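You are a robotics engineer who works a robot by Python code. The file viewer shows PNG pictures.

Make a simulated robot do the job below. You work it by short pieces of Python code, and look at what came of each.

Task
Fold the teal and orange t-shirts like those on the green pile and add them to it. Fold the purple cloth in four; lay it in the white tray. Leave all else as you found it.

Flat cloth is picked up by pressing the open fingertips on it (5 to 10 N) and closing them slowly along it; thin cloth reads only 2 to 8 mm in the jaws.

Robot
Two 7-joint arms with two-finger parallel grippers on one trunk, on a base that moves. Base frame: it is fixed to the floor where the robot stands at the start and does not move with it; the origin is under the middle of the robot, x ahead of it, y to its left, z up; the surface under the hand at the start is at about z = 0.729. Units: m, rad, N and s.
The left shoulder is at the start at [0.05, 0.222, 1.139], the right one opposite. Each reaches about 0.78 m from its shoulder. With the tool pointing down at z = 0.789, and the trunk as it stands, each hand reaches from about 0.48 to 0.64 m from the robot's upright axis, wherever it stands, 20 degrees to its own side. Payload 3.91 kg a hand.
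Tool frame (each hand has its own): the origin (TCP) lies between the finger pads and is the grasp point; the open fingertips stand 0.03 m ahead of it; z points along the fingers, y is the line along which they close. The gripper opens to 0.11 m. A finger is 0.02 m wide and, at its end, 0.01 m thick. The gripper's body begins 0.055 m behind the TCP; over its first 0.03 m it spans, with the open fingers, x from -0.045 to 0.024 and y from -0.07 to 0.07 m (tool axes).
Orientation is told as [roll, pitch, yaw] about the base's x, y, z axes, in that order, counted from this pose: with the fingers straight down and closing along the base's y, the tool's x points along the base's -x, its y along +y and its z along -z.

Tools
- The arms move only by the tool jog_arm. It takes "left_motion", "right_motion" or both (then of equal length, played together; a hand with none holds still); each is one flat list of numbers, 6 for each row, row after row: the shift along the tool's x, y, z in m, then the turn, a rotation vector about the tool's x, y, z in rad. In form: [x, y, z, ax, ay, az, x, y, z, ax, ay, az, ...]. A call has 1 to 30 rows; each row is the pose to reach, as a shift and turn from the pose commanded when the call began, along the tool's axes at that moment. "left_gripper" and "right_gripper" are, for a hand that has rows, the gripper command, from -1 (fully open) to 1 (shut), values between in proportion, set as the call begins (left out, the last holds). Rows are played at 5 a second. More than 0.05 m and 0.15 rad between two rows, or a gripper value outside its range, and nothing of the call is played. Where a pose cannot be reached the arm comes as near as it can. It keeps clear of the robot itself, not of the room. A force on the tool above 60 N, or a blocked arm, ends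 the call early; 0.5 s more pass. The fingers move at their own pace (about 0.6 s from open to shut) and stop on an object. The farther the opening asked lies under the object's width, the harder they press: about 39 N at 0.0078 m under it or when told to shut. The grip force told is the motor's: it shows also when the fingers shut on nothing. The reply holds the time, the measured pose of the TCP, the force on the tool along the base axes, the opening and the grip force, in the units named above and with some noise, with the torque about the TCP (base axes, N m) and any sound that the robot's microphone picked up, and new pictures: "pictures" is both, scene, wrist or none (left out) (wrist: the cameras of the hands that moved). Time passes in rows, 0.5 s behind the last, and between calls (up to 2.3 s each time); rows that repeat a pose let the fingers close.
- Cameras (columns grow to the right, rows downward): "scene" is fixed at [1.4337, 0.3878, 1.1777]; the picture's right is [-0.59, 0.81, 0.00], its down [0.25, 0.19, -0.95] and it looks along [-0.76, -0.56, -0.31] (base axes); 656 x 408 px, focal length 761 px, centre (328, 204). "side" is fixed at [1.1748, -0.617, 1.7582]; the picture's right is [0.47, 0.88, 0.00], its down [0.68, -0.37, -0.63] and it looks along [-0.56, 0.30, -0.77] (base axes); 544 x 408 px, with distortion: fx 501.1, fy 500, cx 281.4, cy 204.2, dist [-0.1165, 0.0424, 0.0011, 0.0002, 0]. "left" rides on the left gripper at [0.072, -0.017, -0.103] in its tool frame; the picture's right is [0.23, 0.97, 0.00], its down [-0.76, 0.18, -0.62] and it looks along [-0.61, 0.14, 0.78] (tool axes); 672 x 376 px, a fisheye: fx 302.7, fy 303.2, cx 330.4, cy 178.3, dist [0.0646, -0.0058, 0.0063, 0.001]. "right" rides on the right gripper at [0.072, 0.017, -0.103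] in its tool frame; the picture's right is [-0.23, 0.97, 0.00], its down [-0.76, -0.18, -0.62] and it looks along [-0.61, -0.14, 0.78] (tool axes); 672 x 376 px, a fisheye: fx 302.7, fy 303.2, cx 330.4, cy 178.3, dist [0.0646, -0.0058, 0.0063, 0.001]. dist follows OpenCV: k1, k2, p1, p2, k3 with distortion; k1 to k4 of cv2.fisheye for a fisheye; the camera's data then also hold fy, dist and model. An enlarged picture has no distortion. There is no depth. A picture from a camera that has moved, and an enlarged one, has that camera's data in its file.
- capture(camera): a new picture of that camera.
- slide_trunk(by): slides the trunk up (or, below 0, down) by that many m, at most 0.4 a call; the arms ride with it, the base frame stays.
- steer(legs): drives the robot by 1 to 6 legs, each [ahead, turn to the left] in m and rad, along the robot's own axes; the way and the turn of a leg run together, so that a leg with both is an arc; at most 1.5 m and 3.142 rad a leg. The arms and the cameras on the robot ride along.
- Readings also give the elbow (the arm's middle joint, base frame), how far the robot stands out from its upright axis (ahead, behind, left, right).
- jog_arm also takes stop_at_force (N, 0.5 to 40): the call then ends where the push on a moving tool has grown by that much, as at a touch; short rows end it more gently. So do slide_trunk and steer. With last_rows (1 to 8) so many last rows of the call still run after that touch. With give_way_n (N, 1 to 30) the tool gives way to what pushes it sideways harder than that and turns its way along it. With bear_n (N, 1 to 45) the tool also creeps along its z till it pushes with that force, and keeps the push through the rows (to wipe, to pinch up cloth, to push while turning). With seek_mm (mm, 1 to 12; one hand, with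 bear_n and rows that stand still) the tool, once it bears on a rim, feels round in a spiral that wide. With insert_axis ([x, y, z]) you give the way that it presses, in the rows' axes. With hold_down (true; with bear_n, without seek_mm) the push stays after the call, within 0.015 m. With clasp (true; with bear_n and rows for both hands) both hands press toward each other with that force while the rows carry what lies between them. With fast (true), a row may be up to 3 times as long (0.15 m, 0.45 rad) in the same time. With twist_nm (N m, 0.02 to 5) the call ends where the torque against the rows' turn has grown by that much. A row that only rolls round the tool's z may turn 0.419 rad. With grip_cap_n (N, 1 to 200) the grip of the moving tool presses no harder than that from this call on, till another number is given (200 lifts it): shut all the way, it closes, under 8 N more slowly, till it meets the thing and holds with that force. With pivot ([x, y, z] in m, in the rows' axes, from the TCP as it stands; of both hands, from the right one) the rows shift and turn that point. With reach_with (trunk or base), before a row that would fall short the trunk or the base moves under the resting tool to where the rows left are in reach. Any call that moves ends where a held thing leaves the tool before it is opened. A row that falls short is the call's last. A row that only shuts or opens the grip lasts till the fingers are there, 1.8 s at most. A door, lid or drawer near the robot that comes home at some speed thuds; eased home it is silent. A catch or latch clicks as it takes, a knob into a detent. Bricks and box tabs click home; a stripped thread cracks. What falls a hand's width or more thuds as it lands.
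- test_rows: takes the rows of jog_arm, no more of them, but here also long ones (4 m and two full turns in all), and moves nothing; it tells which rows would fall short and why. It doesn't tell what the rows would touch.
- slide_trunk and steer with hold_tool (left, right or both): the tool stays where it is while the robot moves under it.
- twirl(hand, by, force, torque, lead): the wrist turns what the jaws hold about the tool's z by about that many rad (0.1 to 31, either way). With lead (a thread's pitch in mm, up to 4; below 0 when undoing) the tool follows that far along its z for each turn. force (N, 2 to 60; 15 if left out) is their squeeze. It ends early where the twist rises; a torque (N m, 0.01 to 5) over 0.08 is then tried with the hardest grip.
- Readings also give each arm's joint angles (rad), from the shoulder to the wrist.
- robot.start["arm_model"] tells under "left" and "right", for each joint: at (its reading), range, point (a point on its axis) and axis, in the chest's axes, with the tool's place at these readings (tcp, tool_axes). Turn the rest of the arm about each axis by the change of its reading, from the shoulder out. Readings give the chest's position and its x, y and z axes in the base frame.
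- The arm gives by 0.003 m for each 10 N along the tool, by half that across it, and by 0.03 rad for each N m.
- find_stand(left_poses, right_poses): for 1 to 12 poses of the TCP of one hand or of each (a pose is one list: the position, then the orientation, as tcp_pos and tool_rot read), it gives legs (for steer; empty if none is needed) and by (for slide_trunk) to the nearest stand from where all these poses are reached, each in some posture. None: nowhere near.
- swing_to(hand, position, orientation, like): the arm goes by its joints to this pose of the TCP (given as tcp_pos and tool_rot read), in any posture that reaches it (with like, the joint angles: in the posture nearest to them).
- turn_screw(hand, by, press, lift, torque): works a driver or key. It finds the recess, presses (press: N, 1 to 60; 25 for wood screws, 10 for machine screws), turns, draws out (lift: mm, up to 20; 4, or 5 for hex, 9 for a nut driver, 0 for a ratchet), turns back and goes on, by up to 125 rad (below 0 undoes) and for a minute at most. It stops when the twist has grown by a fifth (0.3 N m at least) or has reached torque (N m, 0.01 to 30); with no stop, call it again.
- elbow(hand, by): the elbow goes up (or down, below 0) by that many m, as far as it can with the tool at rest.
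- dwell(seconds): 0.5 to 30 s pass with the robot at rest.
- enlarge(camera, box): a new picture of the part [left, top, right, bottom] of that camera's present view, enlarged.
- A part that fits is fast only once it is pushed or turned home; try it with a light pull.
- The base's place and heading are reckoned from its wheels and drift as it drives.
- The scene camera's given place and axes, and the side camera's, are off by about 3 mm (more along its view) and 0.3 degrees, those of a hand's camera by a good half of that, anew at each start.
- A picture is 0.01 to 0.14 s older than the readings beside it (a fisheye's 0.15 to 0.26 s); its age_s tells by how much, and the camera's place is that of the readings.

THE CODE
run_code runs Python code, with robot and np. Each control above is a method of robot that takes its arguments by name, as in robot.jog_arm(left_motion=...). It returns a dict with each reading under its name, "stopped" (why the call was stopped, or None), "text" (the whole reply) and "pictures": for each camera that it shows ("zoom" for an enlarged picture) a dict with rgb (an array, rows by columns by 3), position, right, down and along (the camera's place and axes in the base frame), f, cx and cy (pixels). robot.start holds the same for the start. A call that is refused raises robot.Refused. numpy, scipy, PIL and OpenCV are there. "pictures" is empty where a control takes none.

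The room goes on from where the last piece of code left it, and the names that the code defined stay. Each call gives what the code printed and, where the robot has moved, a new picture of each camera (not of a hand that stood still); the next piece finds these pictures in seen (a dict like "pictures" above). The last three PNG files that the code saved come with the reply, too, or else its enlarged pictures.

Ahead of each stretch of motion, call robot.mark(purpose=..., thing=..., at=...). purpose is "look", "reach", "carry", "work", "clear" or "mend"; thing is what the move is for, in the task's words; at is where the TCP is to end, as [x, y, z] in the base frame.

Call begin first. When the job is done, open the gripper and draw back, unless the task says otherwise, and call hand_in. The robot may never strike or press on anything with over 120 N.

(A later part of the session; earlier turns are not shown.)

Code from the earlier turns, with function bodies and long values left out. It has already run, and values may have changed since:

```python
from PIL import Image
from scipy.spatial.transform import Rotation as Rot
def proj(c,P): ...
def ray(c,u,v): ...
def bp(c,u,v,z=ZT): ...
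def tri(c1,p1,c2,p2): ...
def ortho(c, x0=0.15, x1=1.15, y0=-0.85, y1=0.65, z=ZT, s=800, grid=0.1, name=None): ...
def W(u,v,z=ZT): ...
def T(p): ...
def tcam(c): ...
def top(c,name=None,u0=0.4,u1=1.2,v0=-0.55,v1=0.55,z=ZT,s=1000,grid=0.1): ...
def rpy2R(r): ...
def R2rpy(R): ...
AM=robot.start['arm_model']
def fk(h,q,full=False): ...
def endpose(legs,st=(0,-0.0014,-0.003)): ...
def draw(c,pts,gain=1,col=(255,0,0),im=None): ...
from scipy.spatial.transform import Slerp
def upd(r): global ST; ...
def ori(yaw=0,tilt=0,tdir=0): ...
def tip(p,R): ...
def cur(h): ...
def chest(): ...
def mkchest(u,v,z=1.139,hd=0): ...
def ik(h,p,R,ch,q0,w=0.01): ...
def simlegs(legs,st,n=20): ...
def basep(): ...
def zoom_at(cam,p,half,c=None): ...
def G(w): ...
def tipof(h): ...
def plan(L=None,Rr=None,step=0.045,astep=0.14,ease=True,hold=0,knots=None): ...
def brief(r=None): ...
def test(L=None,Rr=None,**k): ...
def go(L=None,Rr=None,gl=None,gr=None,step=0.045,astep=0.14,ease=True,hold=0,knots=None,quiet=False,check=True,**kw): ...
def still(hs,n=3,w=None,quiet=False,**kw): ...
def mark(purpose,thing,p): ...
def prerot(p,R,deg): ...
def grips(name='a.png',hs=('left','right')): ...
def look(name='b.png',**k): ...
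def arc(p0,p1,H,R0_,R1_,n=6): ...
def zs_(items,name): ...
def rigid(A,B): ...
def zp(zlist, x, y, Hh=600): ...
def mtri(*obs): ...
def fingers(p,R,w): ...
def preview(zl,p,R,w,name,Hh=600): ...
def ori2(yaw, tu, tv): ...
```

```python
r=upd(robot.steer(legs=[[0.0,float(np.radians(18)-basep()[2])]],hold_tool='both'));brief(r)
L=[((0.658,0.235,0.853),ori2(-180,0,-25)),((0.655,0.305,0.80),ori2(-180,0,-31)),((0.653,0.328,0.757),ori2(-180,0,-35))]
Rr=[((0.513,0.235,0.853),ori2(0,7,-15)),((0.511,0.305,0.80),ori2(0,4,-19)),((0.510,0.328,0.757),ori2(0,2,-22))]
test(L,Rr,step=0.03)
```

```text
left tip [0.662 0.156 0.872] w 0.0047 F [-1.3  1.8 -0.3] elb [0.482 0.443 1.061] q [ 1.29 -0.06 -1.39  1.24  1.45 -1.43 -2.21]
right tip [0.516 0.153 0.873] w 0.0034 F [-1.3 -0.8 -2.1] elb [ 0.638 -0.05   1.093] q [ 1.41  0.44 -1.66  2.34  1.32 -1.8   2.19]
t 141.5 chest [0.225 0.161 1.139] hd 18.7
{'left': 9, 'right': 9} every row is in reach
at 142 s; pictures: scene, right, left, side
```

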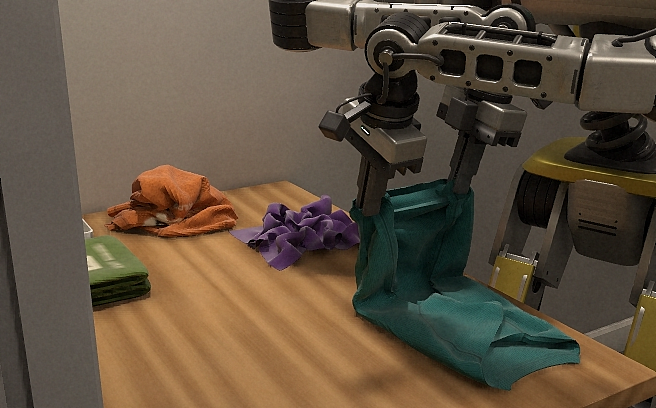

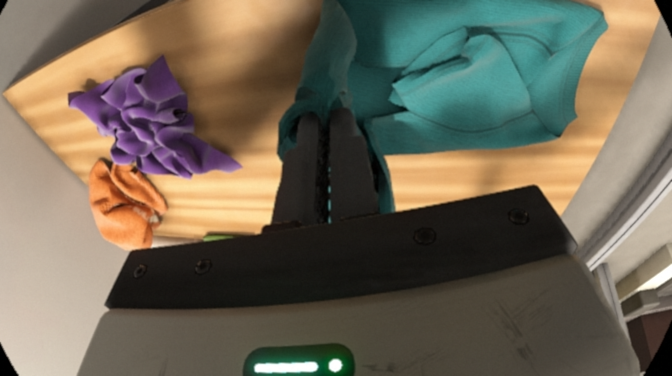

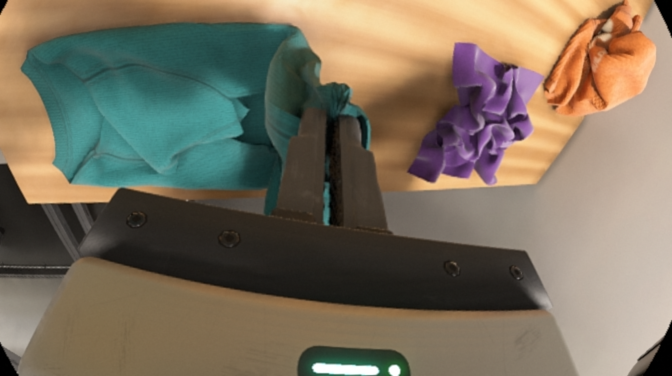

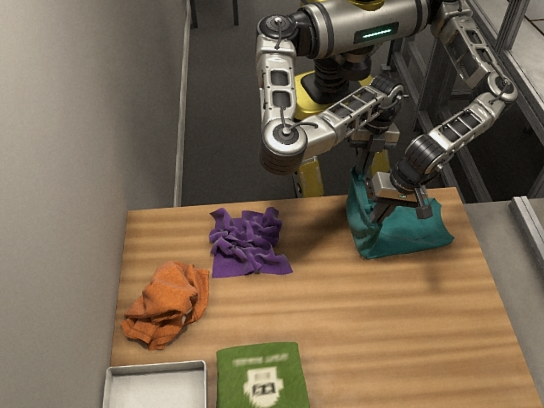

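```python
go(L,Rr,step=0.03)
look();
zs_([('scene',(0.60,0.27,0.75),110),('side',(0.58,0.27,0.75),50)],'a.png');
```

```text
left tip [0.653 0.329 0.757] w 0.0047 F [-0.8  2.4  1. ] elb [0.387 0.559 0.984] q [ 0.96  0.42 -1.24  1.24  1.6  -1.22 -2.84]
right tip [0.51  0.328 0.757] w 0.0034 F [-0.6  0.1 -0.7] elb [0.566 0.141 1.046] q [ 1.25 -0.26 -1.85  1.21  1.42 -1.66  1.86]
t 143.8 chest [0.225 0.161 1.139] hd 18.7
  >> ["left joints allow a turn about the tool's z of: [0.0, -5.934]", "right joints allow a turn about the tool's z of: [1.222, -4.712]"]
at 144 s; pictures: scene, right, left, side, b.png, a.png
```

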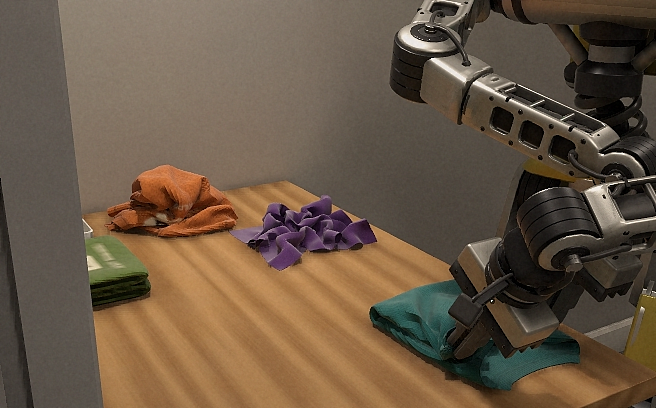

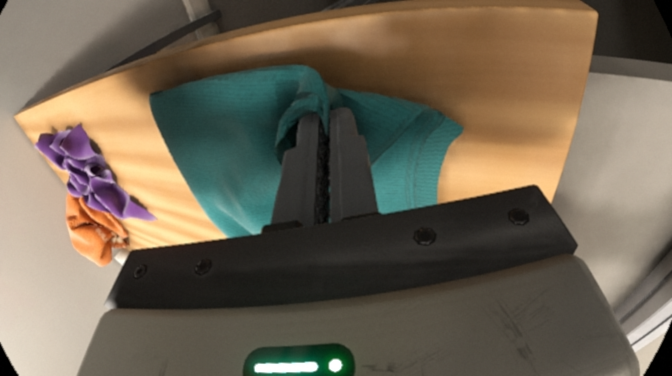

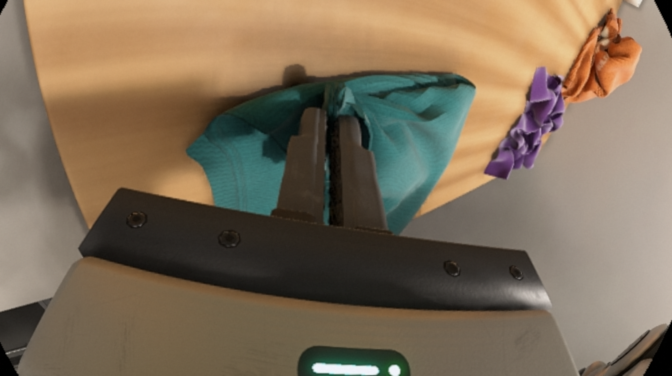

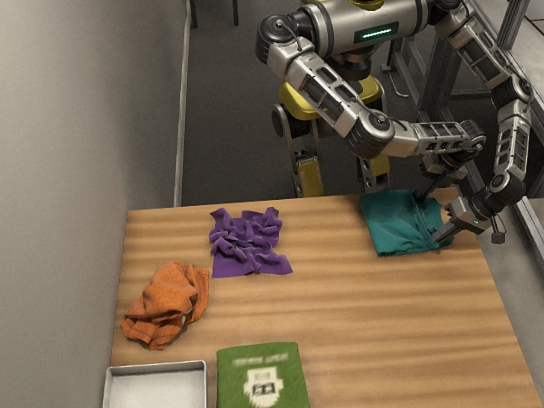

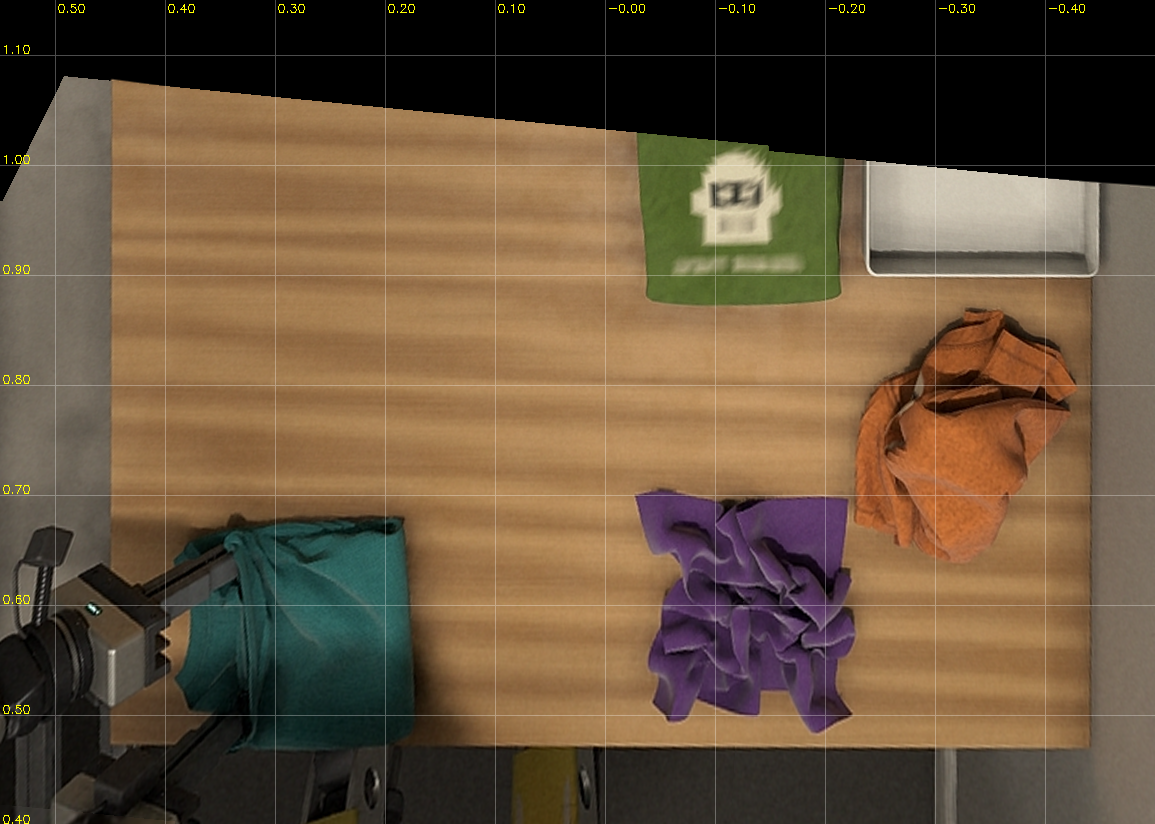

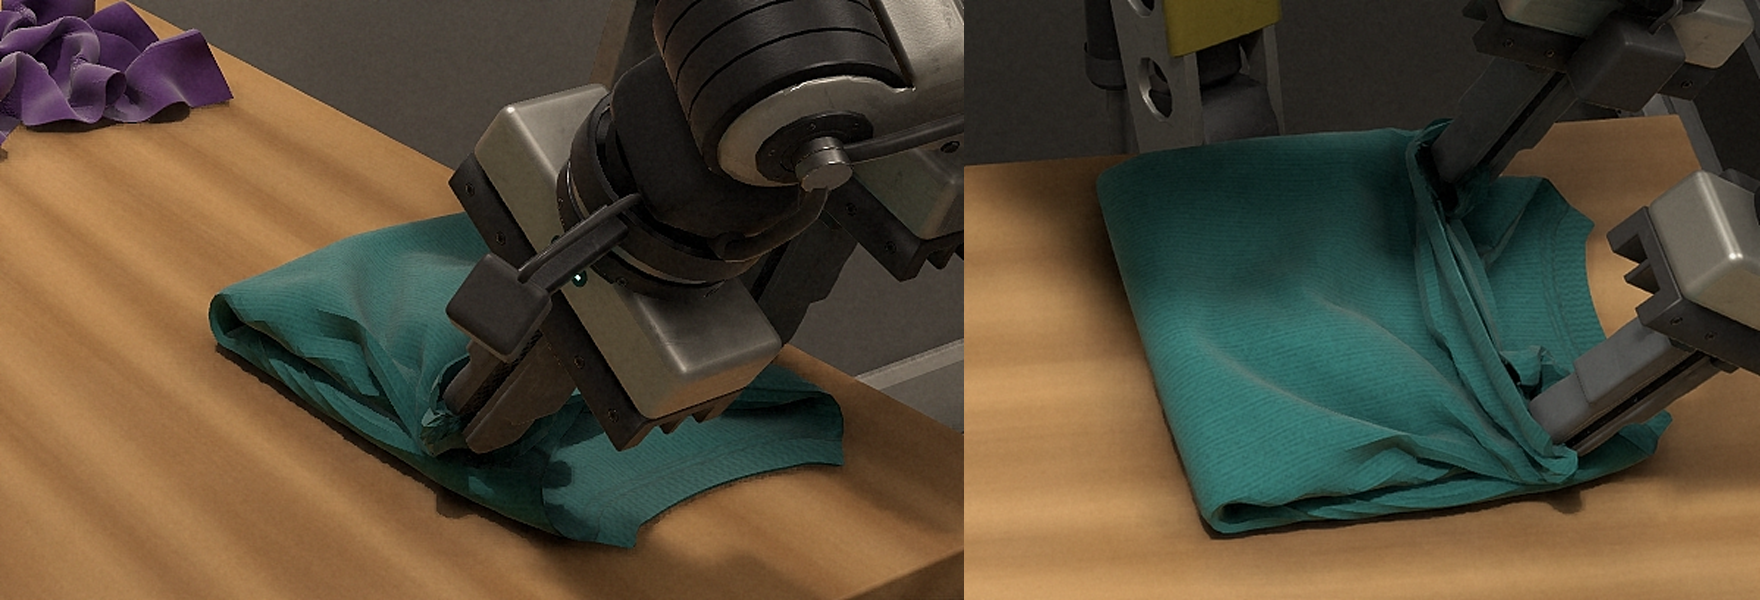

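```python
go([((0.655,0.333,0.756),None)],[((0.525,0.333,0.756),None)],step=0.015,quiet=True)
mark('clear','teal t-shirt',(0.65,0.30,0.83))
L=[((0.655,0.339,0.759),None),((0.657,0.358,0.785),ori2(-177,0,-28)),((0.665,0.30,0.84),ori2(-178,0,-8))]
Rr=[((0.525,0.338,0.759),None),((0.523,0.35,0.785),ori2(0,2,-17)),((0.515,0.28,0.84),ori2(0,5,-3))]
go(L,Rr,gl=0.028,gr=0.028,step=0.03,knots=[0,1,2.5,6])
look();
zs_([('scene',(0.60,0.27,0.75),110),('side',(0.58,0.27,0.75),50)],'a.png');
```

```text
left tip [0.665 0.3   0.84 ] w 0.0285 F [-1.1  0.5  0.9] elb [0.452 0.523 1.055] q [ 1.27  0.23 -1.42  1.38  1.36 -1.5  -2.31]
right tip [0.515 0.28  0.84 ] w 0.0285 F [-0.4 -1.3 -1.1] elb [0.628 0.037 1.087] q [ 1.4   0.15 -1.7   1.92  1.31 -1.58  2.12]
t 146.5 chest [0.225 0.161 1.139] hd 18.7
  >> ["left joints allow a turn about the tool's z of: [0.698, -5.585]", "right joints allow a turn about the tool's z of: [1.047, -5.061]"]
at 146 s; pictures: scene, right, left, side, b.png, a.png
```

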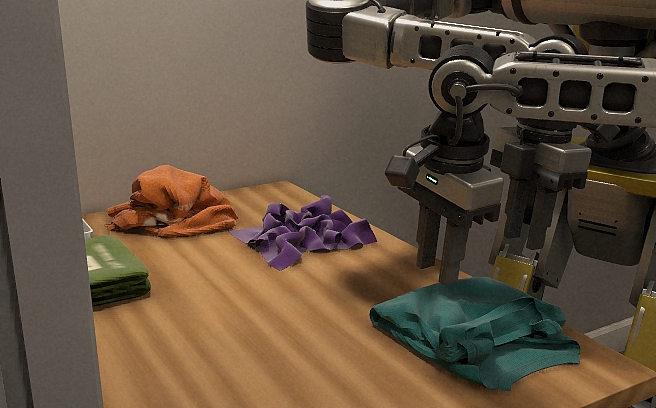

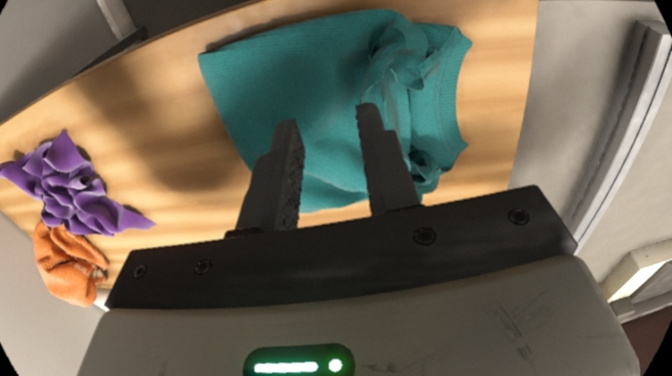

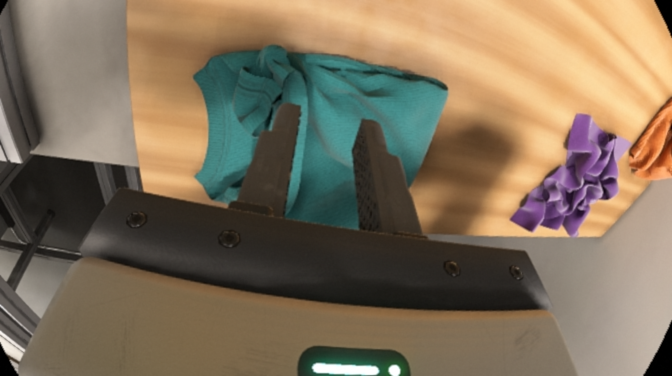

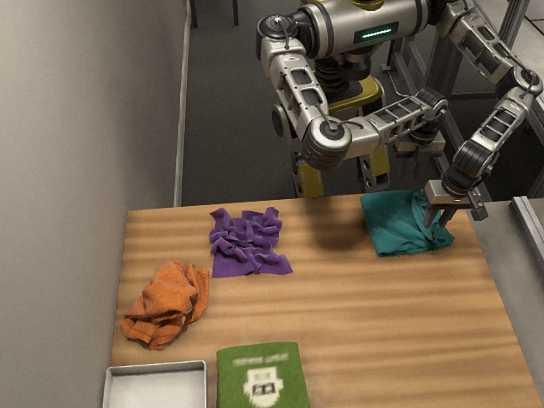

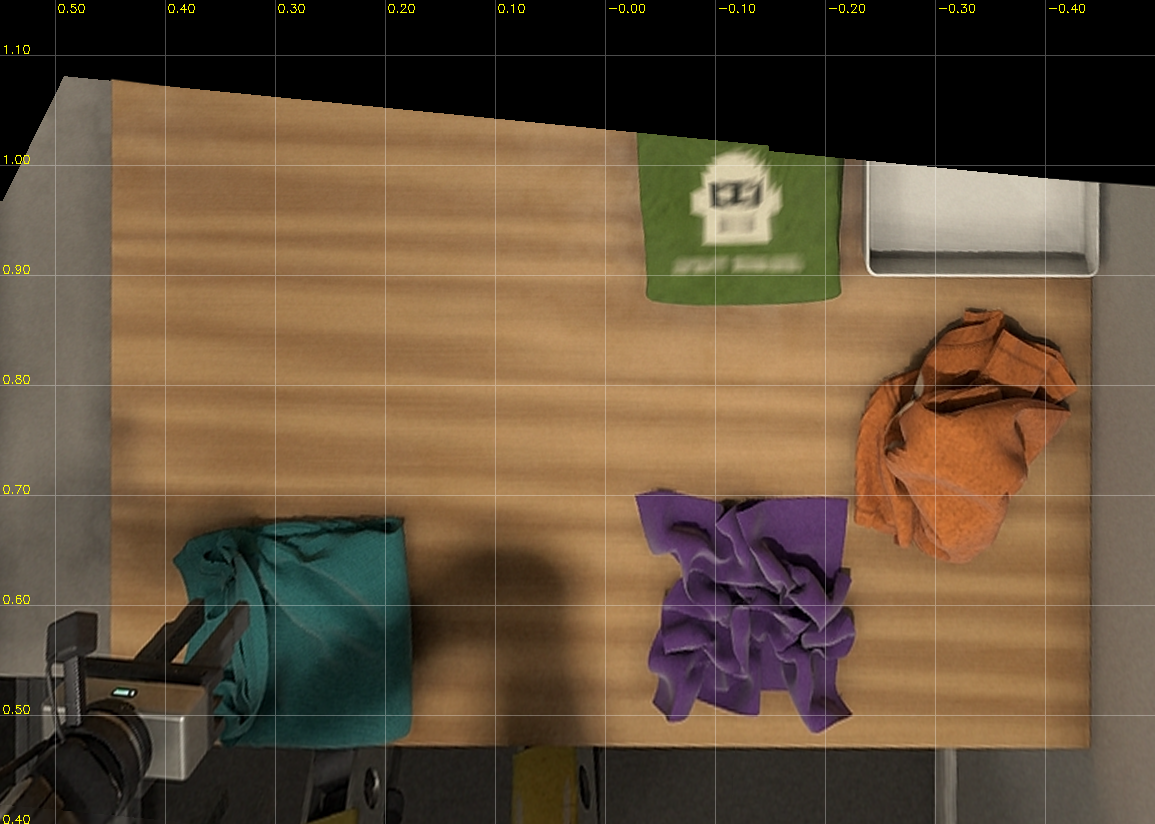

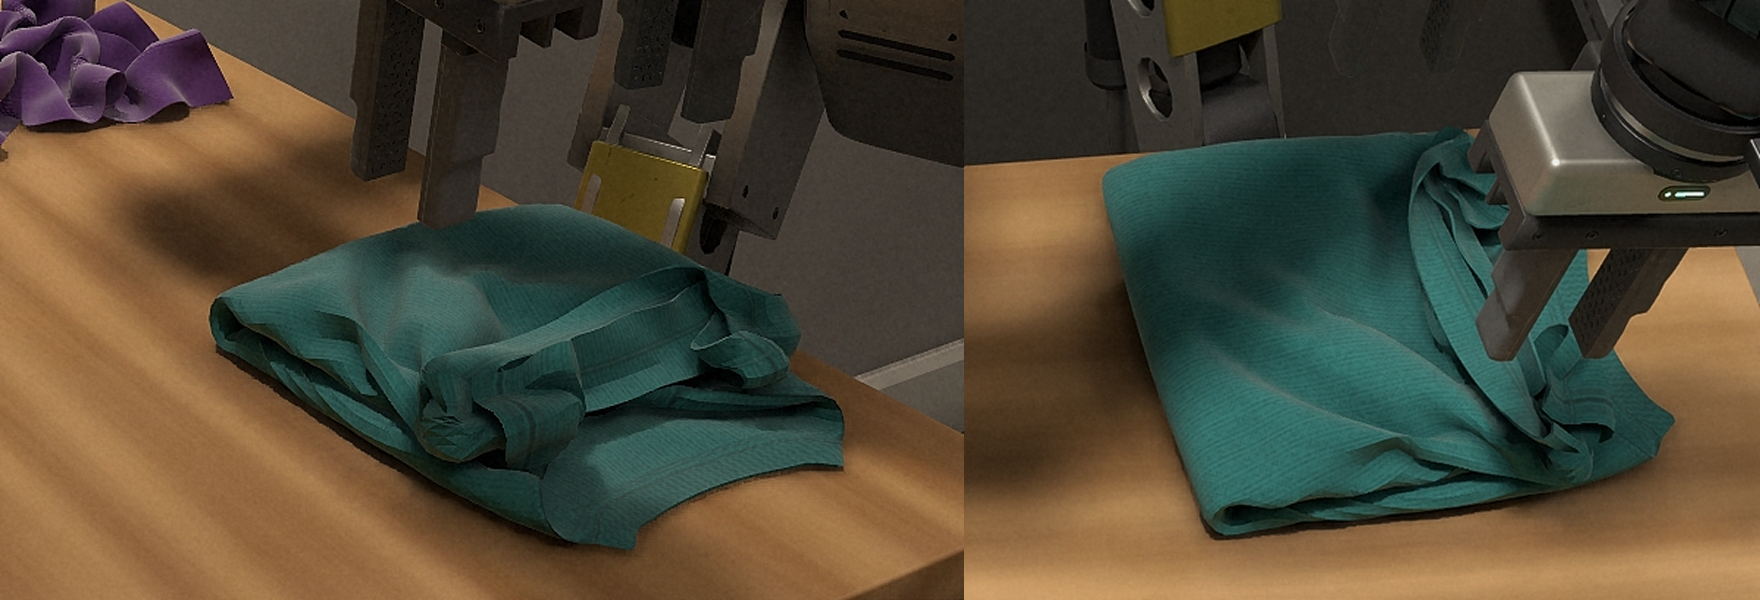

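```python
mark('work','teal t-shirt',(0.64,0.33,0.74))
RL=ori2(-180,-5,1.5);RR=ori2(0,12,1.5)
go([((0.648,0.287,0.80),RL),((0.643,0.283,0.748),RL)],[((0.53,0.283,0.80),RR),((0.533,0.283,0.749),RR)],gl=0.003,gr=0.003,step=0.03,quiet=True)
still(['left','right'],n=5,bear_n=7)
l0=tipof('left');r0=tipof('right')
go([(l0+[0,0.046,0],None)],[(r0+[0,0.046,0],None)],gl=0.10,gr=0.10,step=0.016,ease=False,hold=2,bear_n=6)
look();
zs_([('scene',(0.60,0.27,0.75),110),('side',(0.58,0.27,0.75),50)],'a.png');
```

```text
left tip [0.642 0.282 0.74 ] w 0.0028 F [0.4 2.  5.3] elb [0.459 0.474 1.017] q [ 1.15  0.06 -1.58  1.19  1.23 -1.47 -2.31]
right tip [0.535 0.283 0.74 ] w 0.0025 F [-3.  -2.   4.8] elb [0.617 0.034 1.04 ] q [ 1.25  0.14 -1.91  1.82  0.96 -1.39  2.16]
t 149.4 chest [0.224 0.16  1.139] hd 18.7
  >> ["left joints allow a turn about the tool's z of: [0.698, -5.585]", "right joints allow a turn about the tool's z of: [1.745, -5.411]"]
left tip [0.642 0.327 0.74 ] w 0.1001 F [-1.9 -2.3  5.3] elb [0.446 0.506 1.019] q [ 1.16  0.18 -1.56  1.25  1.25 -1.46 -2.38]
right tip [0.536 0.328 0.74 ] w 0.1001 F [-1.7 -3.2  4. ] elb [0.602 0.073 1.035] q [ 1.23  0.01 -1.87  1.63  1.01 -1.4   2.09]
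t 150.6 chest [0.224 0.16  1.139] hd 18.7
  >> ["left joints allow a turn about the tool's z of: [0.524, -5.411]", "right joints allow a turn about the tool's z of: [1.571, -5.236]"]
at 151 s; pictures: scene, right, left, side, b.png, a.png
```

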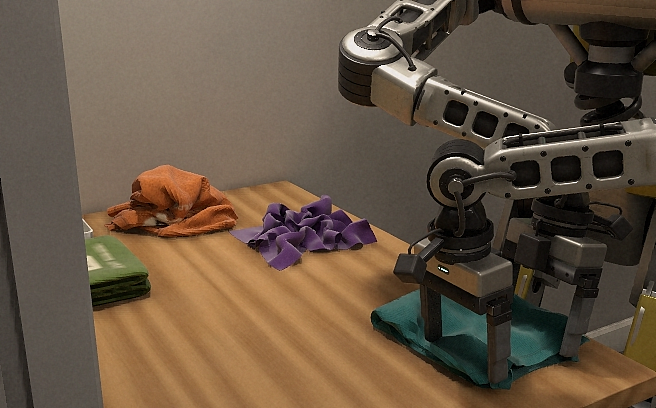

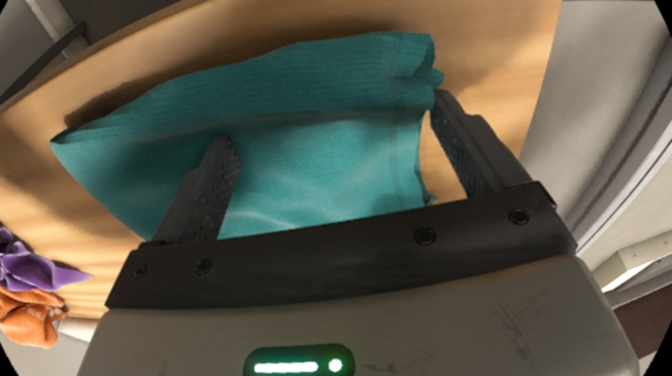

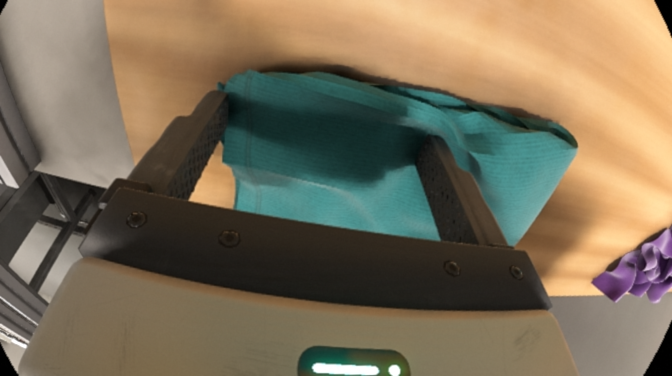

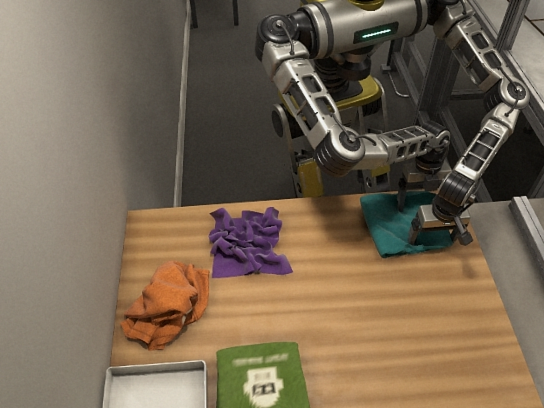

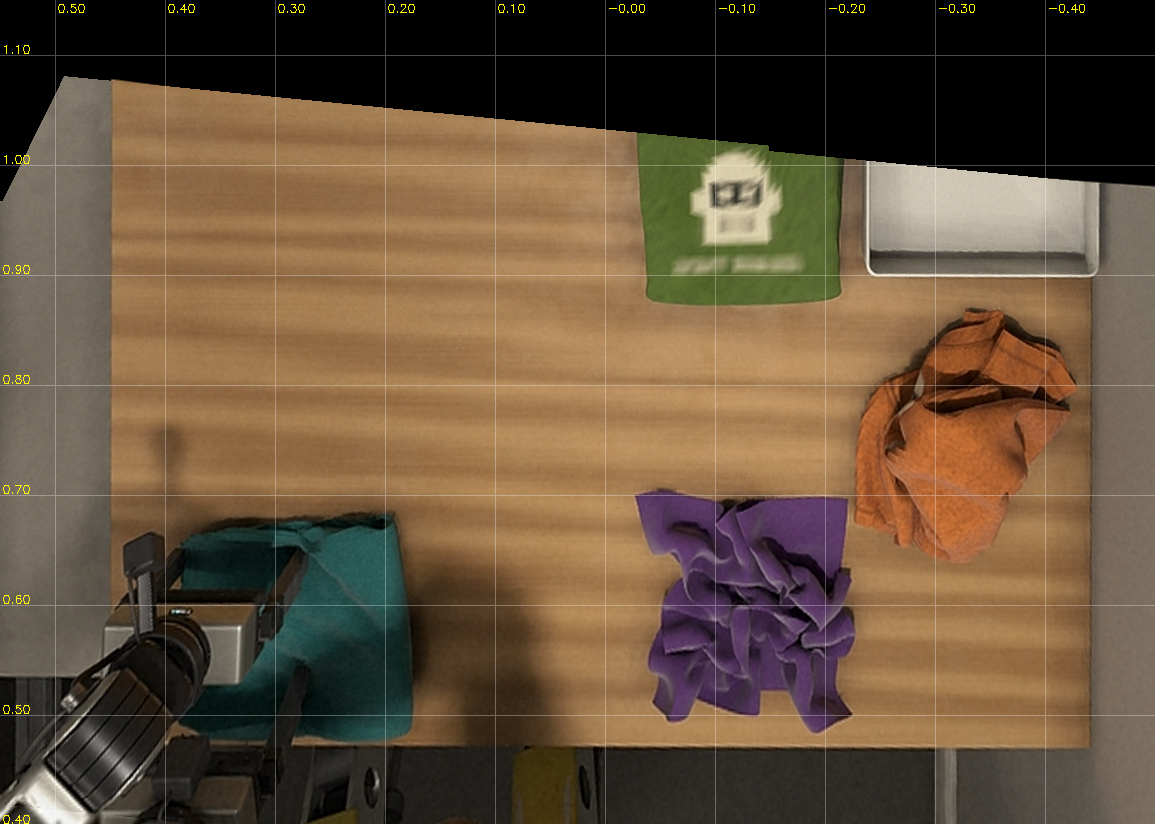

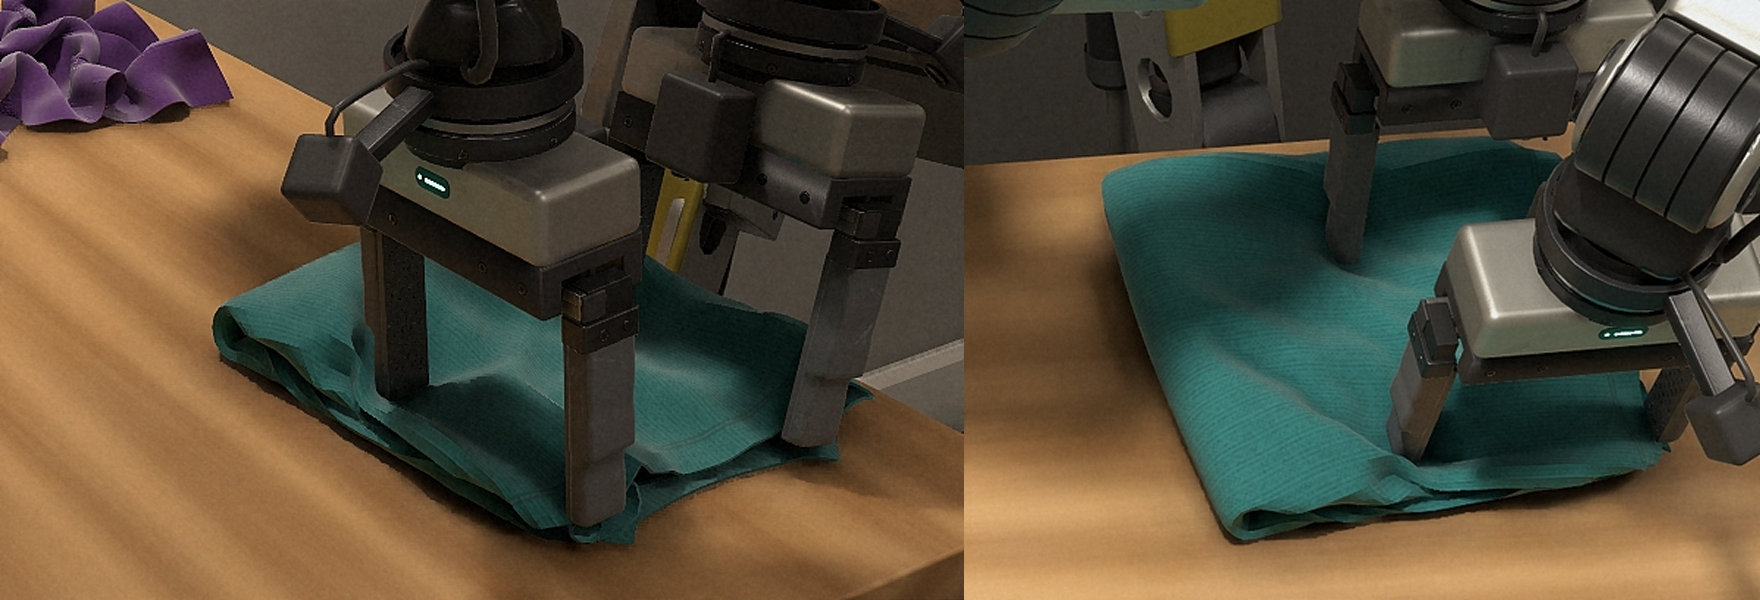

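```python
def simq(h,q,poses,ch,Wt=np.ones(7),sub=3):
    cp,cR=ch; q=np.array(q,float); rg=np.array(AM[h]['range']); out=[]
    for p,R in poses:
        pl=cR.T@(p-cp);Rl=cR.T@R
        for it in range(25):
            P,Rt,pts,ax=fk(h,q,True)
            e=np.r_[pl-P,Rot.from_matrix(Rl@Rt.T).as_rotvec()]
            if np.linalg.norm(e)<1e-4: break
            e*=min(1,0.06/np.linalg.norm(e*[3,3,3,1,1,1]))
            J=np.vstack([np.cross(ax,P-pts).T,ax.T]); w=Wt.copy()
            for k in range(3):
                dq=w*(J.T@np.linalg.solve((J*w)@J.T+1e-5*np.eye(6),e))
                bad=((q+dq<rg[:,0])|(q+dq>rg[:,1]))&(w>1e-5)
                if not bad.any(): break
                w[bad]=1e-6
            q=np.clip(q+dq,rg[:,0],rg[:,1])
        P,Rt,pts,ax=fk(h,q,True)
        out.append((q.copy(),cp+cR@pts[3],np.linalg.norm(pl-P),np.linalg.norm(Rot.from_matrix(Rl@Rt.T).as_rotvec())))
    return out
def interp(wps,n=6):
    out=[]
    for (p0,A),(p1,B) in zip(wps[:-1],wps[1:]):
        sl=Slerp([0,1],Rot.from_matrix(np.array([A,B])))
        for s in np.linspace(0,1,n+1)[1:]:
            R=sl(s).as_matrix(); out.append((tip(np.array(p0)*(1-s)+np.array(p1)*s,R),R))
    return out
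ch=mkchest(0.225,0.161)
cases=[('right',ch,[1.2,0.58,-1.39,1.89,1.27,-1.64,-0.3],[((0.619,0.06,0.84),ori(90)),((0.541,-0.19,0.9),ori(90))],[1.15,1.52,-1.21,2.22,1.52,-1.54,-0.88]),
('right',ch,[1.15,1.52,-1.21,2.22,1.52,-1.54,-0.88],[((0.541,-0.19,0.9),ori(90)),((0.55,0,0.87),ori(60)),((0.587,0.198,0.8),ori(20))],[1.08,0.14,-1.43,1.66,1.09,-1.67,1.11]),
('right',ch,[1.11,0.48,-1.47,1.3,1.22,-1.35,-0.74],[((0.719,0.013,0.732),ori(90)),((0.655,0.012,0.749),ori(90,40,0))],[0.87,0.77,-1.64,2.05,0.13,-1.27,0.01]),
('left',ch,[0.96,-0.26,-1.44,1.05,0.91,-1.52,1.24],[((0.602,0.013,0.731),ori(-3.5)),((0.59,0.18,0.88),ori(0,25,-90)),((0.578,0.352,0.764),ori(3.5,50,-86.5))],[0.19,1.08,-0.65,1.78,1.88,-0.96,0.16]),
('left',ch,[1.22,0.23,-1.45,0.67,1.32,-1.34,-1.11],[((0.81,0.327,0.746),ori(-90)),((0.69,0.327,0.835),ori(-90,17,0)),((0.572,0.327,0.755),ori(-90,35,0))],[0.87,0.92,-1.76,2.32,0.11,-1.38,0.1])]
for h,c,q0,w,q1 in cases:
    o=simq(h,q0,interp(w),c)[-1]; print(o[0],o[1],'| obs',np.array(q1),c[0]+fk(h,q1,True)[2][3])
```

```text
[ 1.187  1.529 -1.251  2.221  1.52  -1.529 -0.88 ] [ 0.306 -0.358  1.133] | obs [ 1.15  1.52 -1.21  2.22  1.52 -1.54 -0.88] [ 0.309 -0.357  1.132]
[ 1.051  0.145 -1.402  1.67   1.064 -1.694  1.1  ] [ 0.535 -0.085  0.994] | obs [ 1.08  0.14 -1.43  1.66  1.09 -1.67  1.11] [ 0.539 -0.083  1.001]
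[ 0.884  0.787 -1.641  2.069  0.142 -1.277  0.009] [ 0.447 -0.258  0.996] | obs [ 0.87  0.77 -1.64  2.05  0.13 -1.27  0.01] [ 0.448 -0.254  0.991]
[ 0.236  1.101 -0.72   1.784  1.918 -0.934  0.145] [0.324 0.643 1.   ] | obs [ 0.19  1.08 -0.65  1.78  1.88 -0.96  0.16] [0.319 0.64  0.994]
[ 0.864  0.908 -1.751  2.316  0.112 -1.389  0.091] [0.424 0.606 1.007] | obs [ 0.87  0.92 -1.76  2.32  0.11 -1.38  0.1 ] [0.422 0.608 1.01 ]
at 151 s; pictures: none, as the robot has not moved
```

```python
mark('reach','teal t-shirt',(0.652,0.20,0.74))
l0=tipof('left');r0=tipof('right')
go([(l0+[0,0,0.04],None)],[(r0+[0,0,0.04],None)],step=0.03,quiet=True)
RL=ori2(-180,0,6);RR=ori2(0,3,6)
go([((0.652,0.25,0.795),None),((0.654,0.205,0.785),RL)],[((0.525,0.25,0.795),None),((0.52,0.195,0.785),RR)],gl=0.04,gr=0.04,step=0.035)
look();
ims=[top(robot.capture(camera=h)['pictures'][h],None,0.44,0.74,0.1,0.4,z=0.742,s=2300,grid=0.02) for h in ('left','right')]
Image.fromarray(np.hstack(ims)).save('c.png')
zs_([('scene',(0.60,0.27,0.75),110),('side',(0.58,0.27,0.75),50)],'a.png');
```

```text
left tip [0.654 0.205 0.784] w 0.0397 F [-0.5  1.3  1.1] elb [0.48  0.411 1.038] q [ 1.22 -0.16 -1.58  1.13  1.18 -1.56 -2.15]
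right tip [0.519 0.195 0.784] w 0.0406 F [-0.5 -0.8 -0.7] elb [ 0.628 -0.083  1.064] q [ 1.3   0.55 -1.85  2.22  1.03 -1.32  2.1 ]
t 153.4 chest [0.225 0.161 1.139] hd 18.7
  >> ["left joints allow a turn about the tool's z of: [0.873, -5.411]", "right joints allow a turn about the tool's z of: [1.571, -5.585]"]
at 153 s; pictures: scene, right, left, side, b.png, c.png, a.png
```

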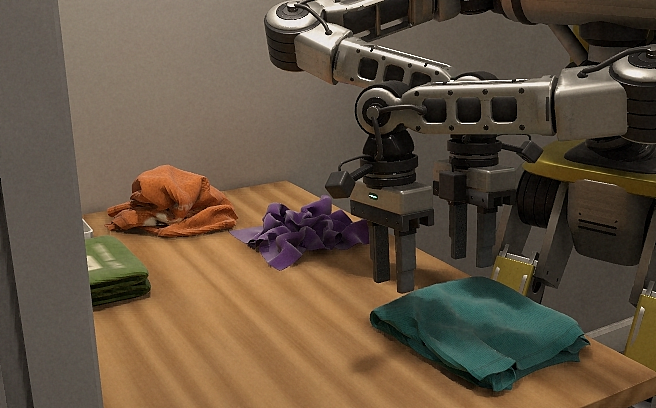

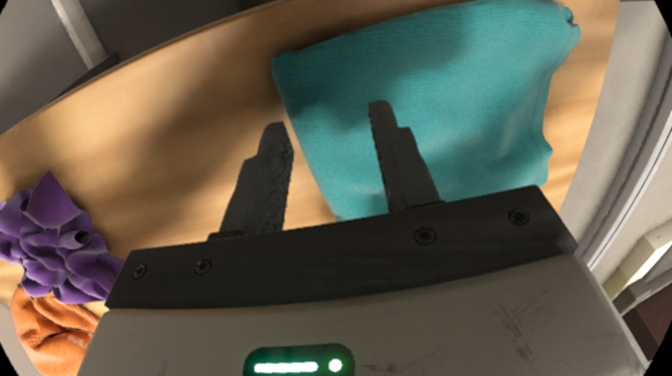

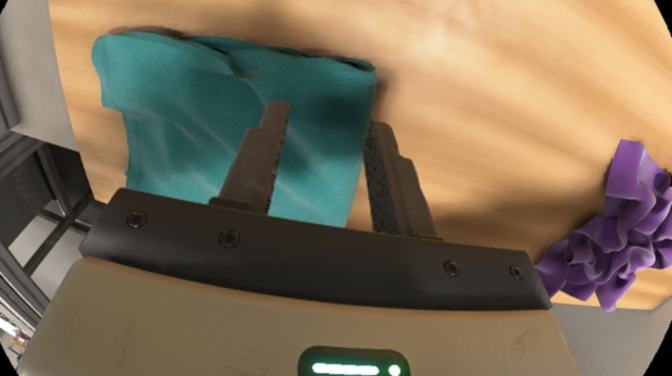

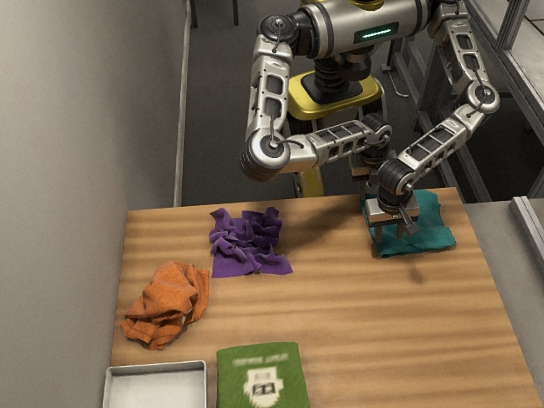

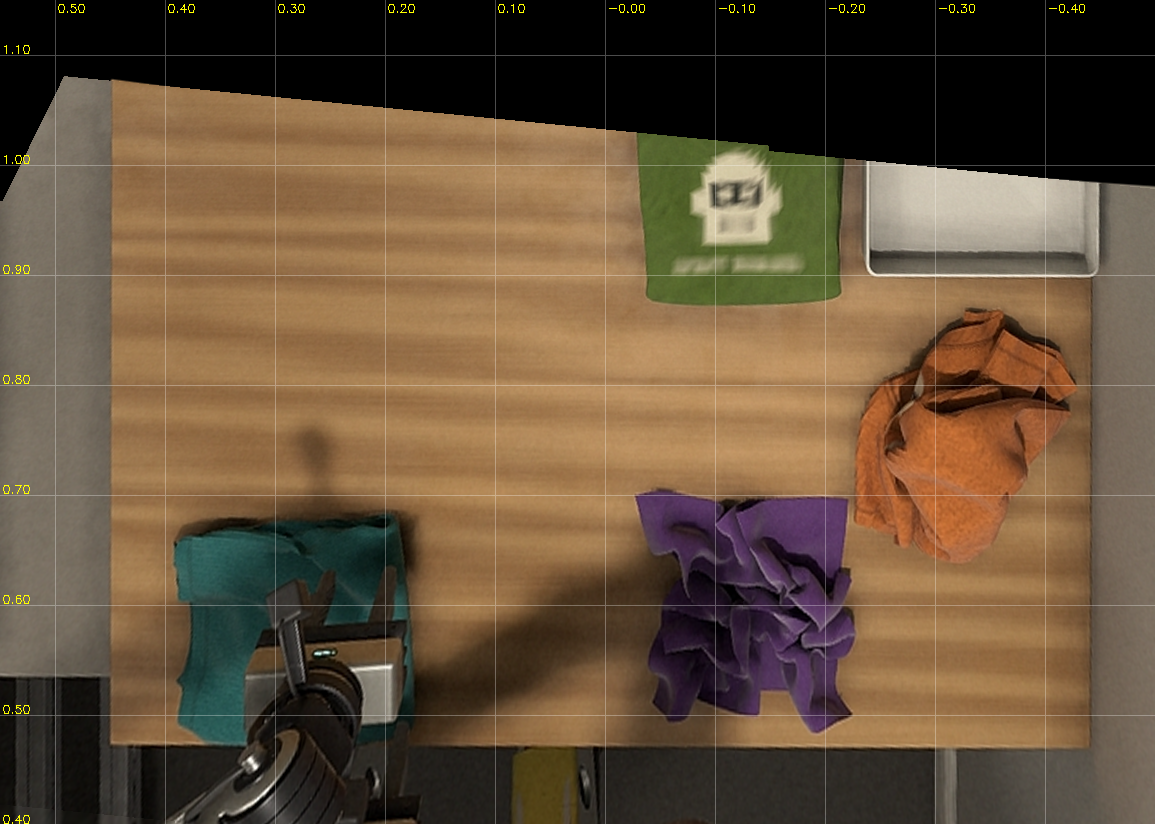

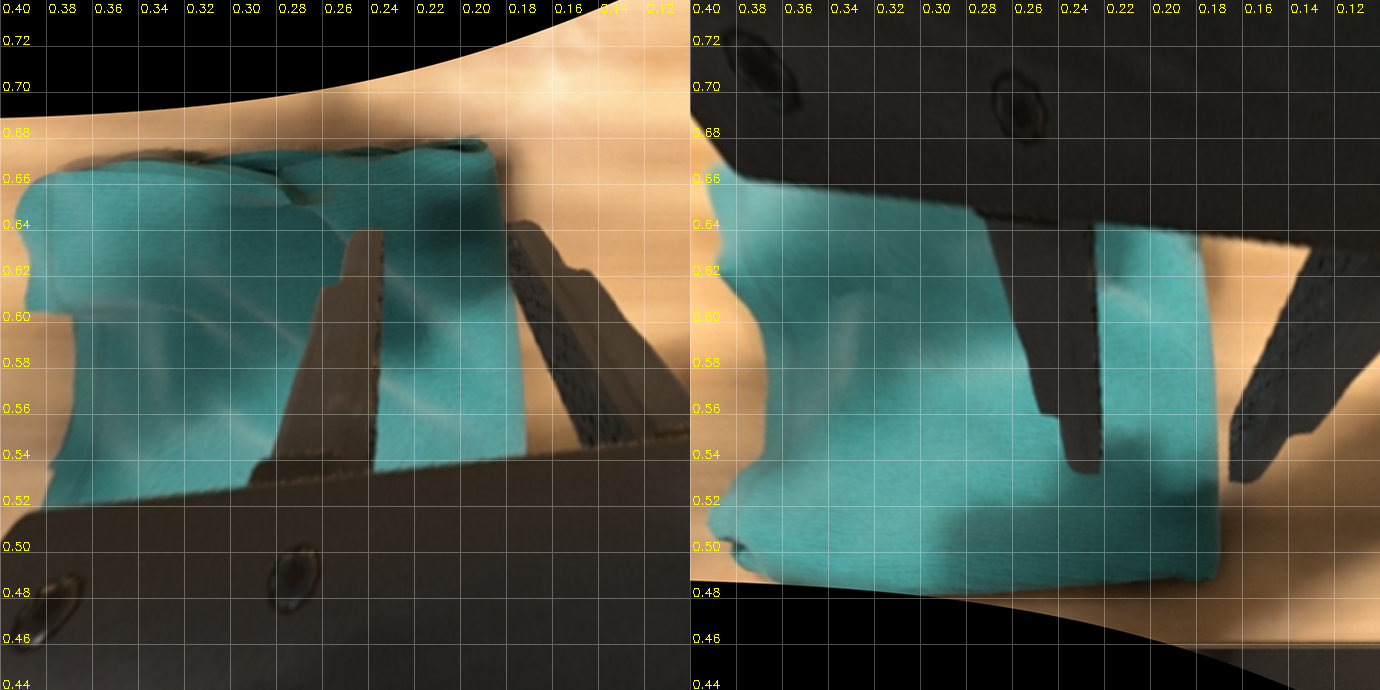

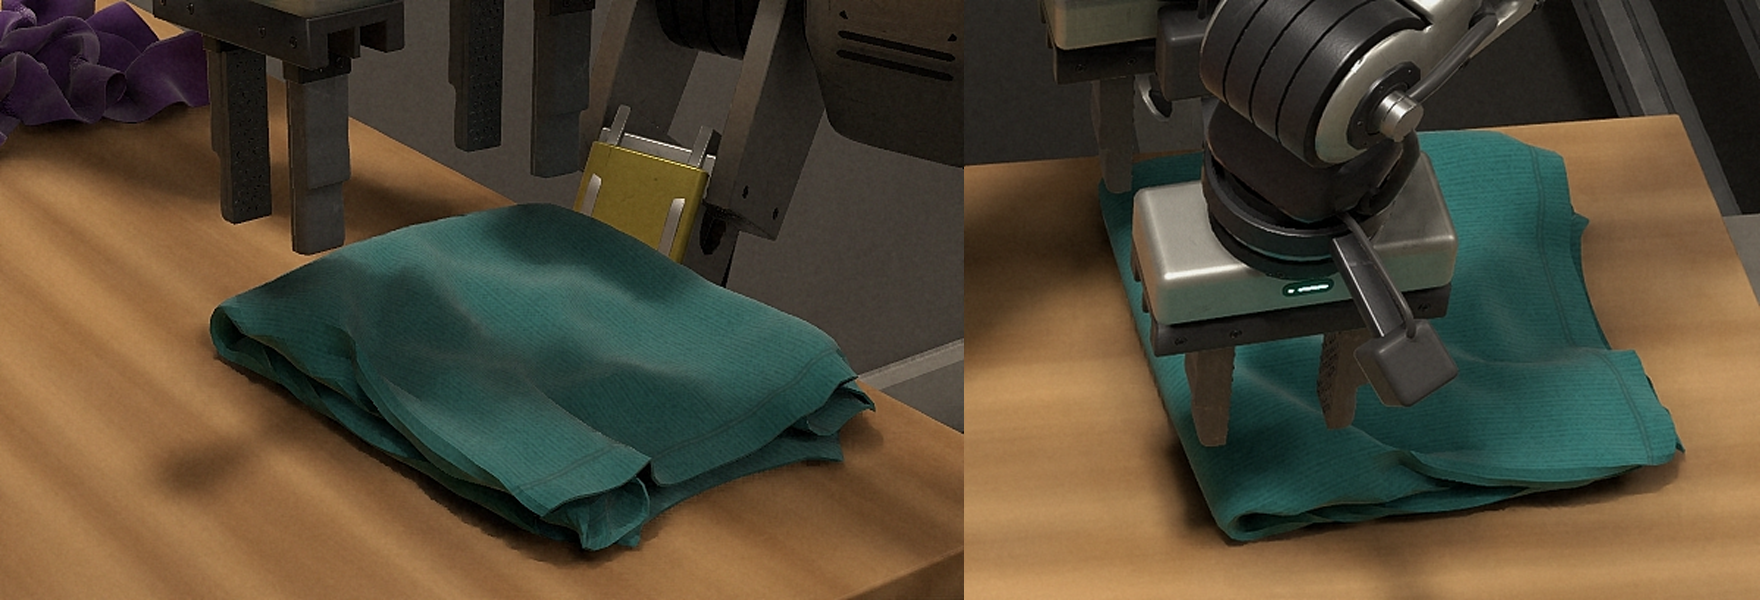

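```python
RL=ori2(-184,0,6);RR=ori2(-3,3,6)
go([((0.654,0.200,0.742),RL)],[((0.518,0.187,0.742),RR)],step=0.025,quiet=True)
still(['left','right'],n=5,bear_n=7)
still(['left','right'],n=3,w=0,bear_n=7,grip_cap_n=35)
grips()
zs_([('scene',(0.60,0.22,0.75),100),('side',(0.60,0.25,0.75),50)],'b.png');
```

```text
left tip [0.654 0.201 0.735] w 0.0397 F [-1.  -0.7  6.5] elb [0.472 0.393 1.017] q [ 1.13 -0.21 -1.63  1.    1.13 -1.46 -2.26]
right tip [0.518 0.189 0.735] w 0.0406 F [-0.5 -1.3  5.5] elb [ 0.617 -0.09   1.035] q [ 1.19  0.56 -1.91  2.14  0.89 -1.25  2.12]
t 155.8 chest [0.224 0.16  1.139] hd 18.7
  >> ["left joints allow a turn about the tool's z of: [0.698, -5.236]", "right joints allow a turn about the tool's z of: [1.92, -5.585]"]
left tip [0.653 0.201 0.737] w 0.0077 F [-1.2  0.6  8.3] elb [0.472 0.392 1.018] q [ 1.14 -0.22 -1.63  1.    1.13 -1.47 -2.26]
right tip [0.519 0.189 0.737] w 0.0068 F [0.6 0.2 5.8] elb [ 0.617 -0.091  1.035] q [ 1.19  0.56 -1.9   2.14  0.89 -1.25  2.12]
t 157.9 chest [0.224 0.161 1.139] hd 18.7
  >> ["left joints allow a turn about the tool's z of: [0.698, -5.236]", "right joints allow a turn about the tool's z of: [1.92, -5.585]"]
at 158 s; pictures: scene, right, left, side, a.png, b.png
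```

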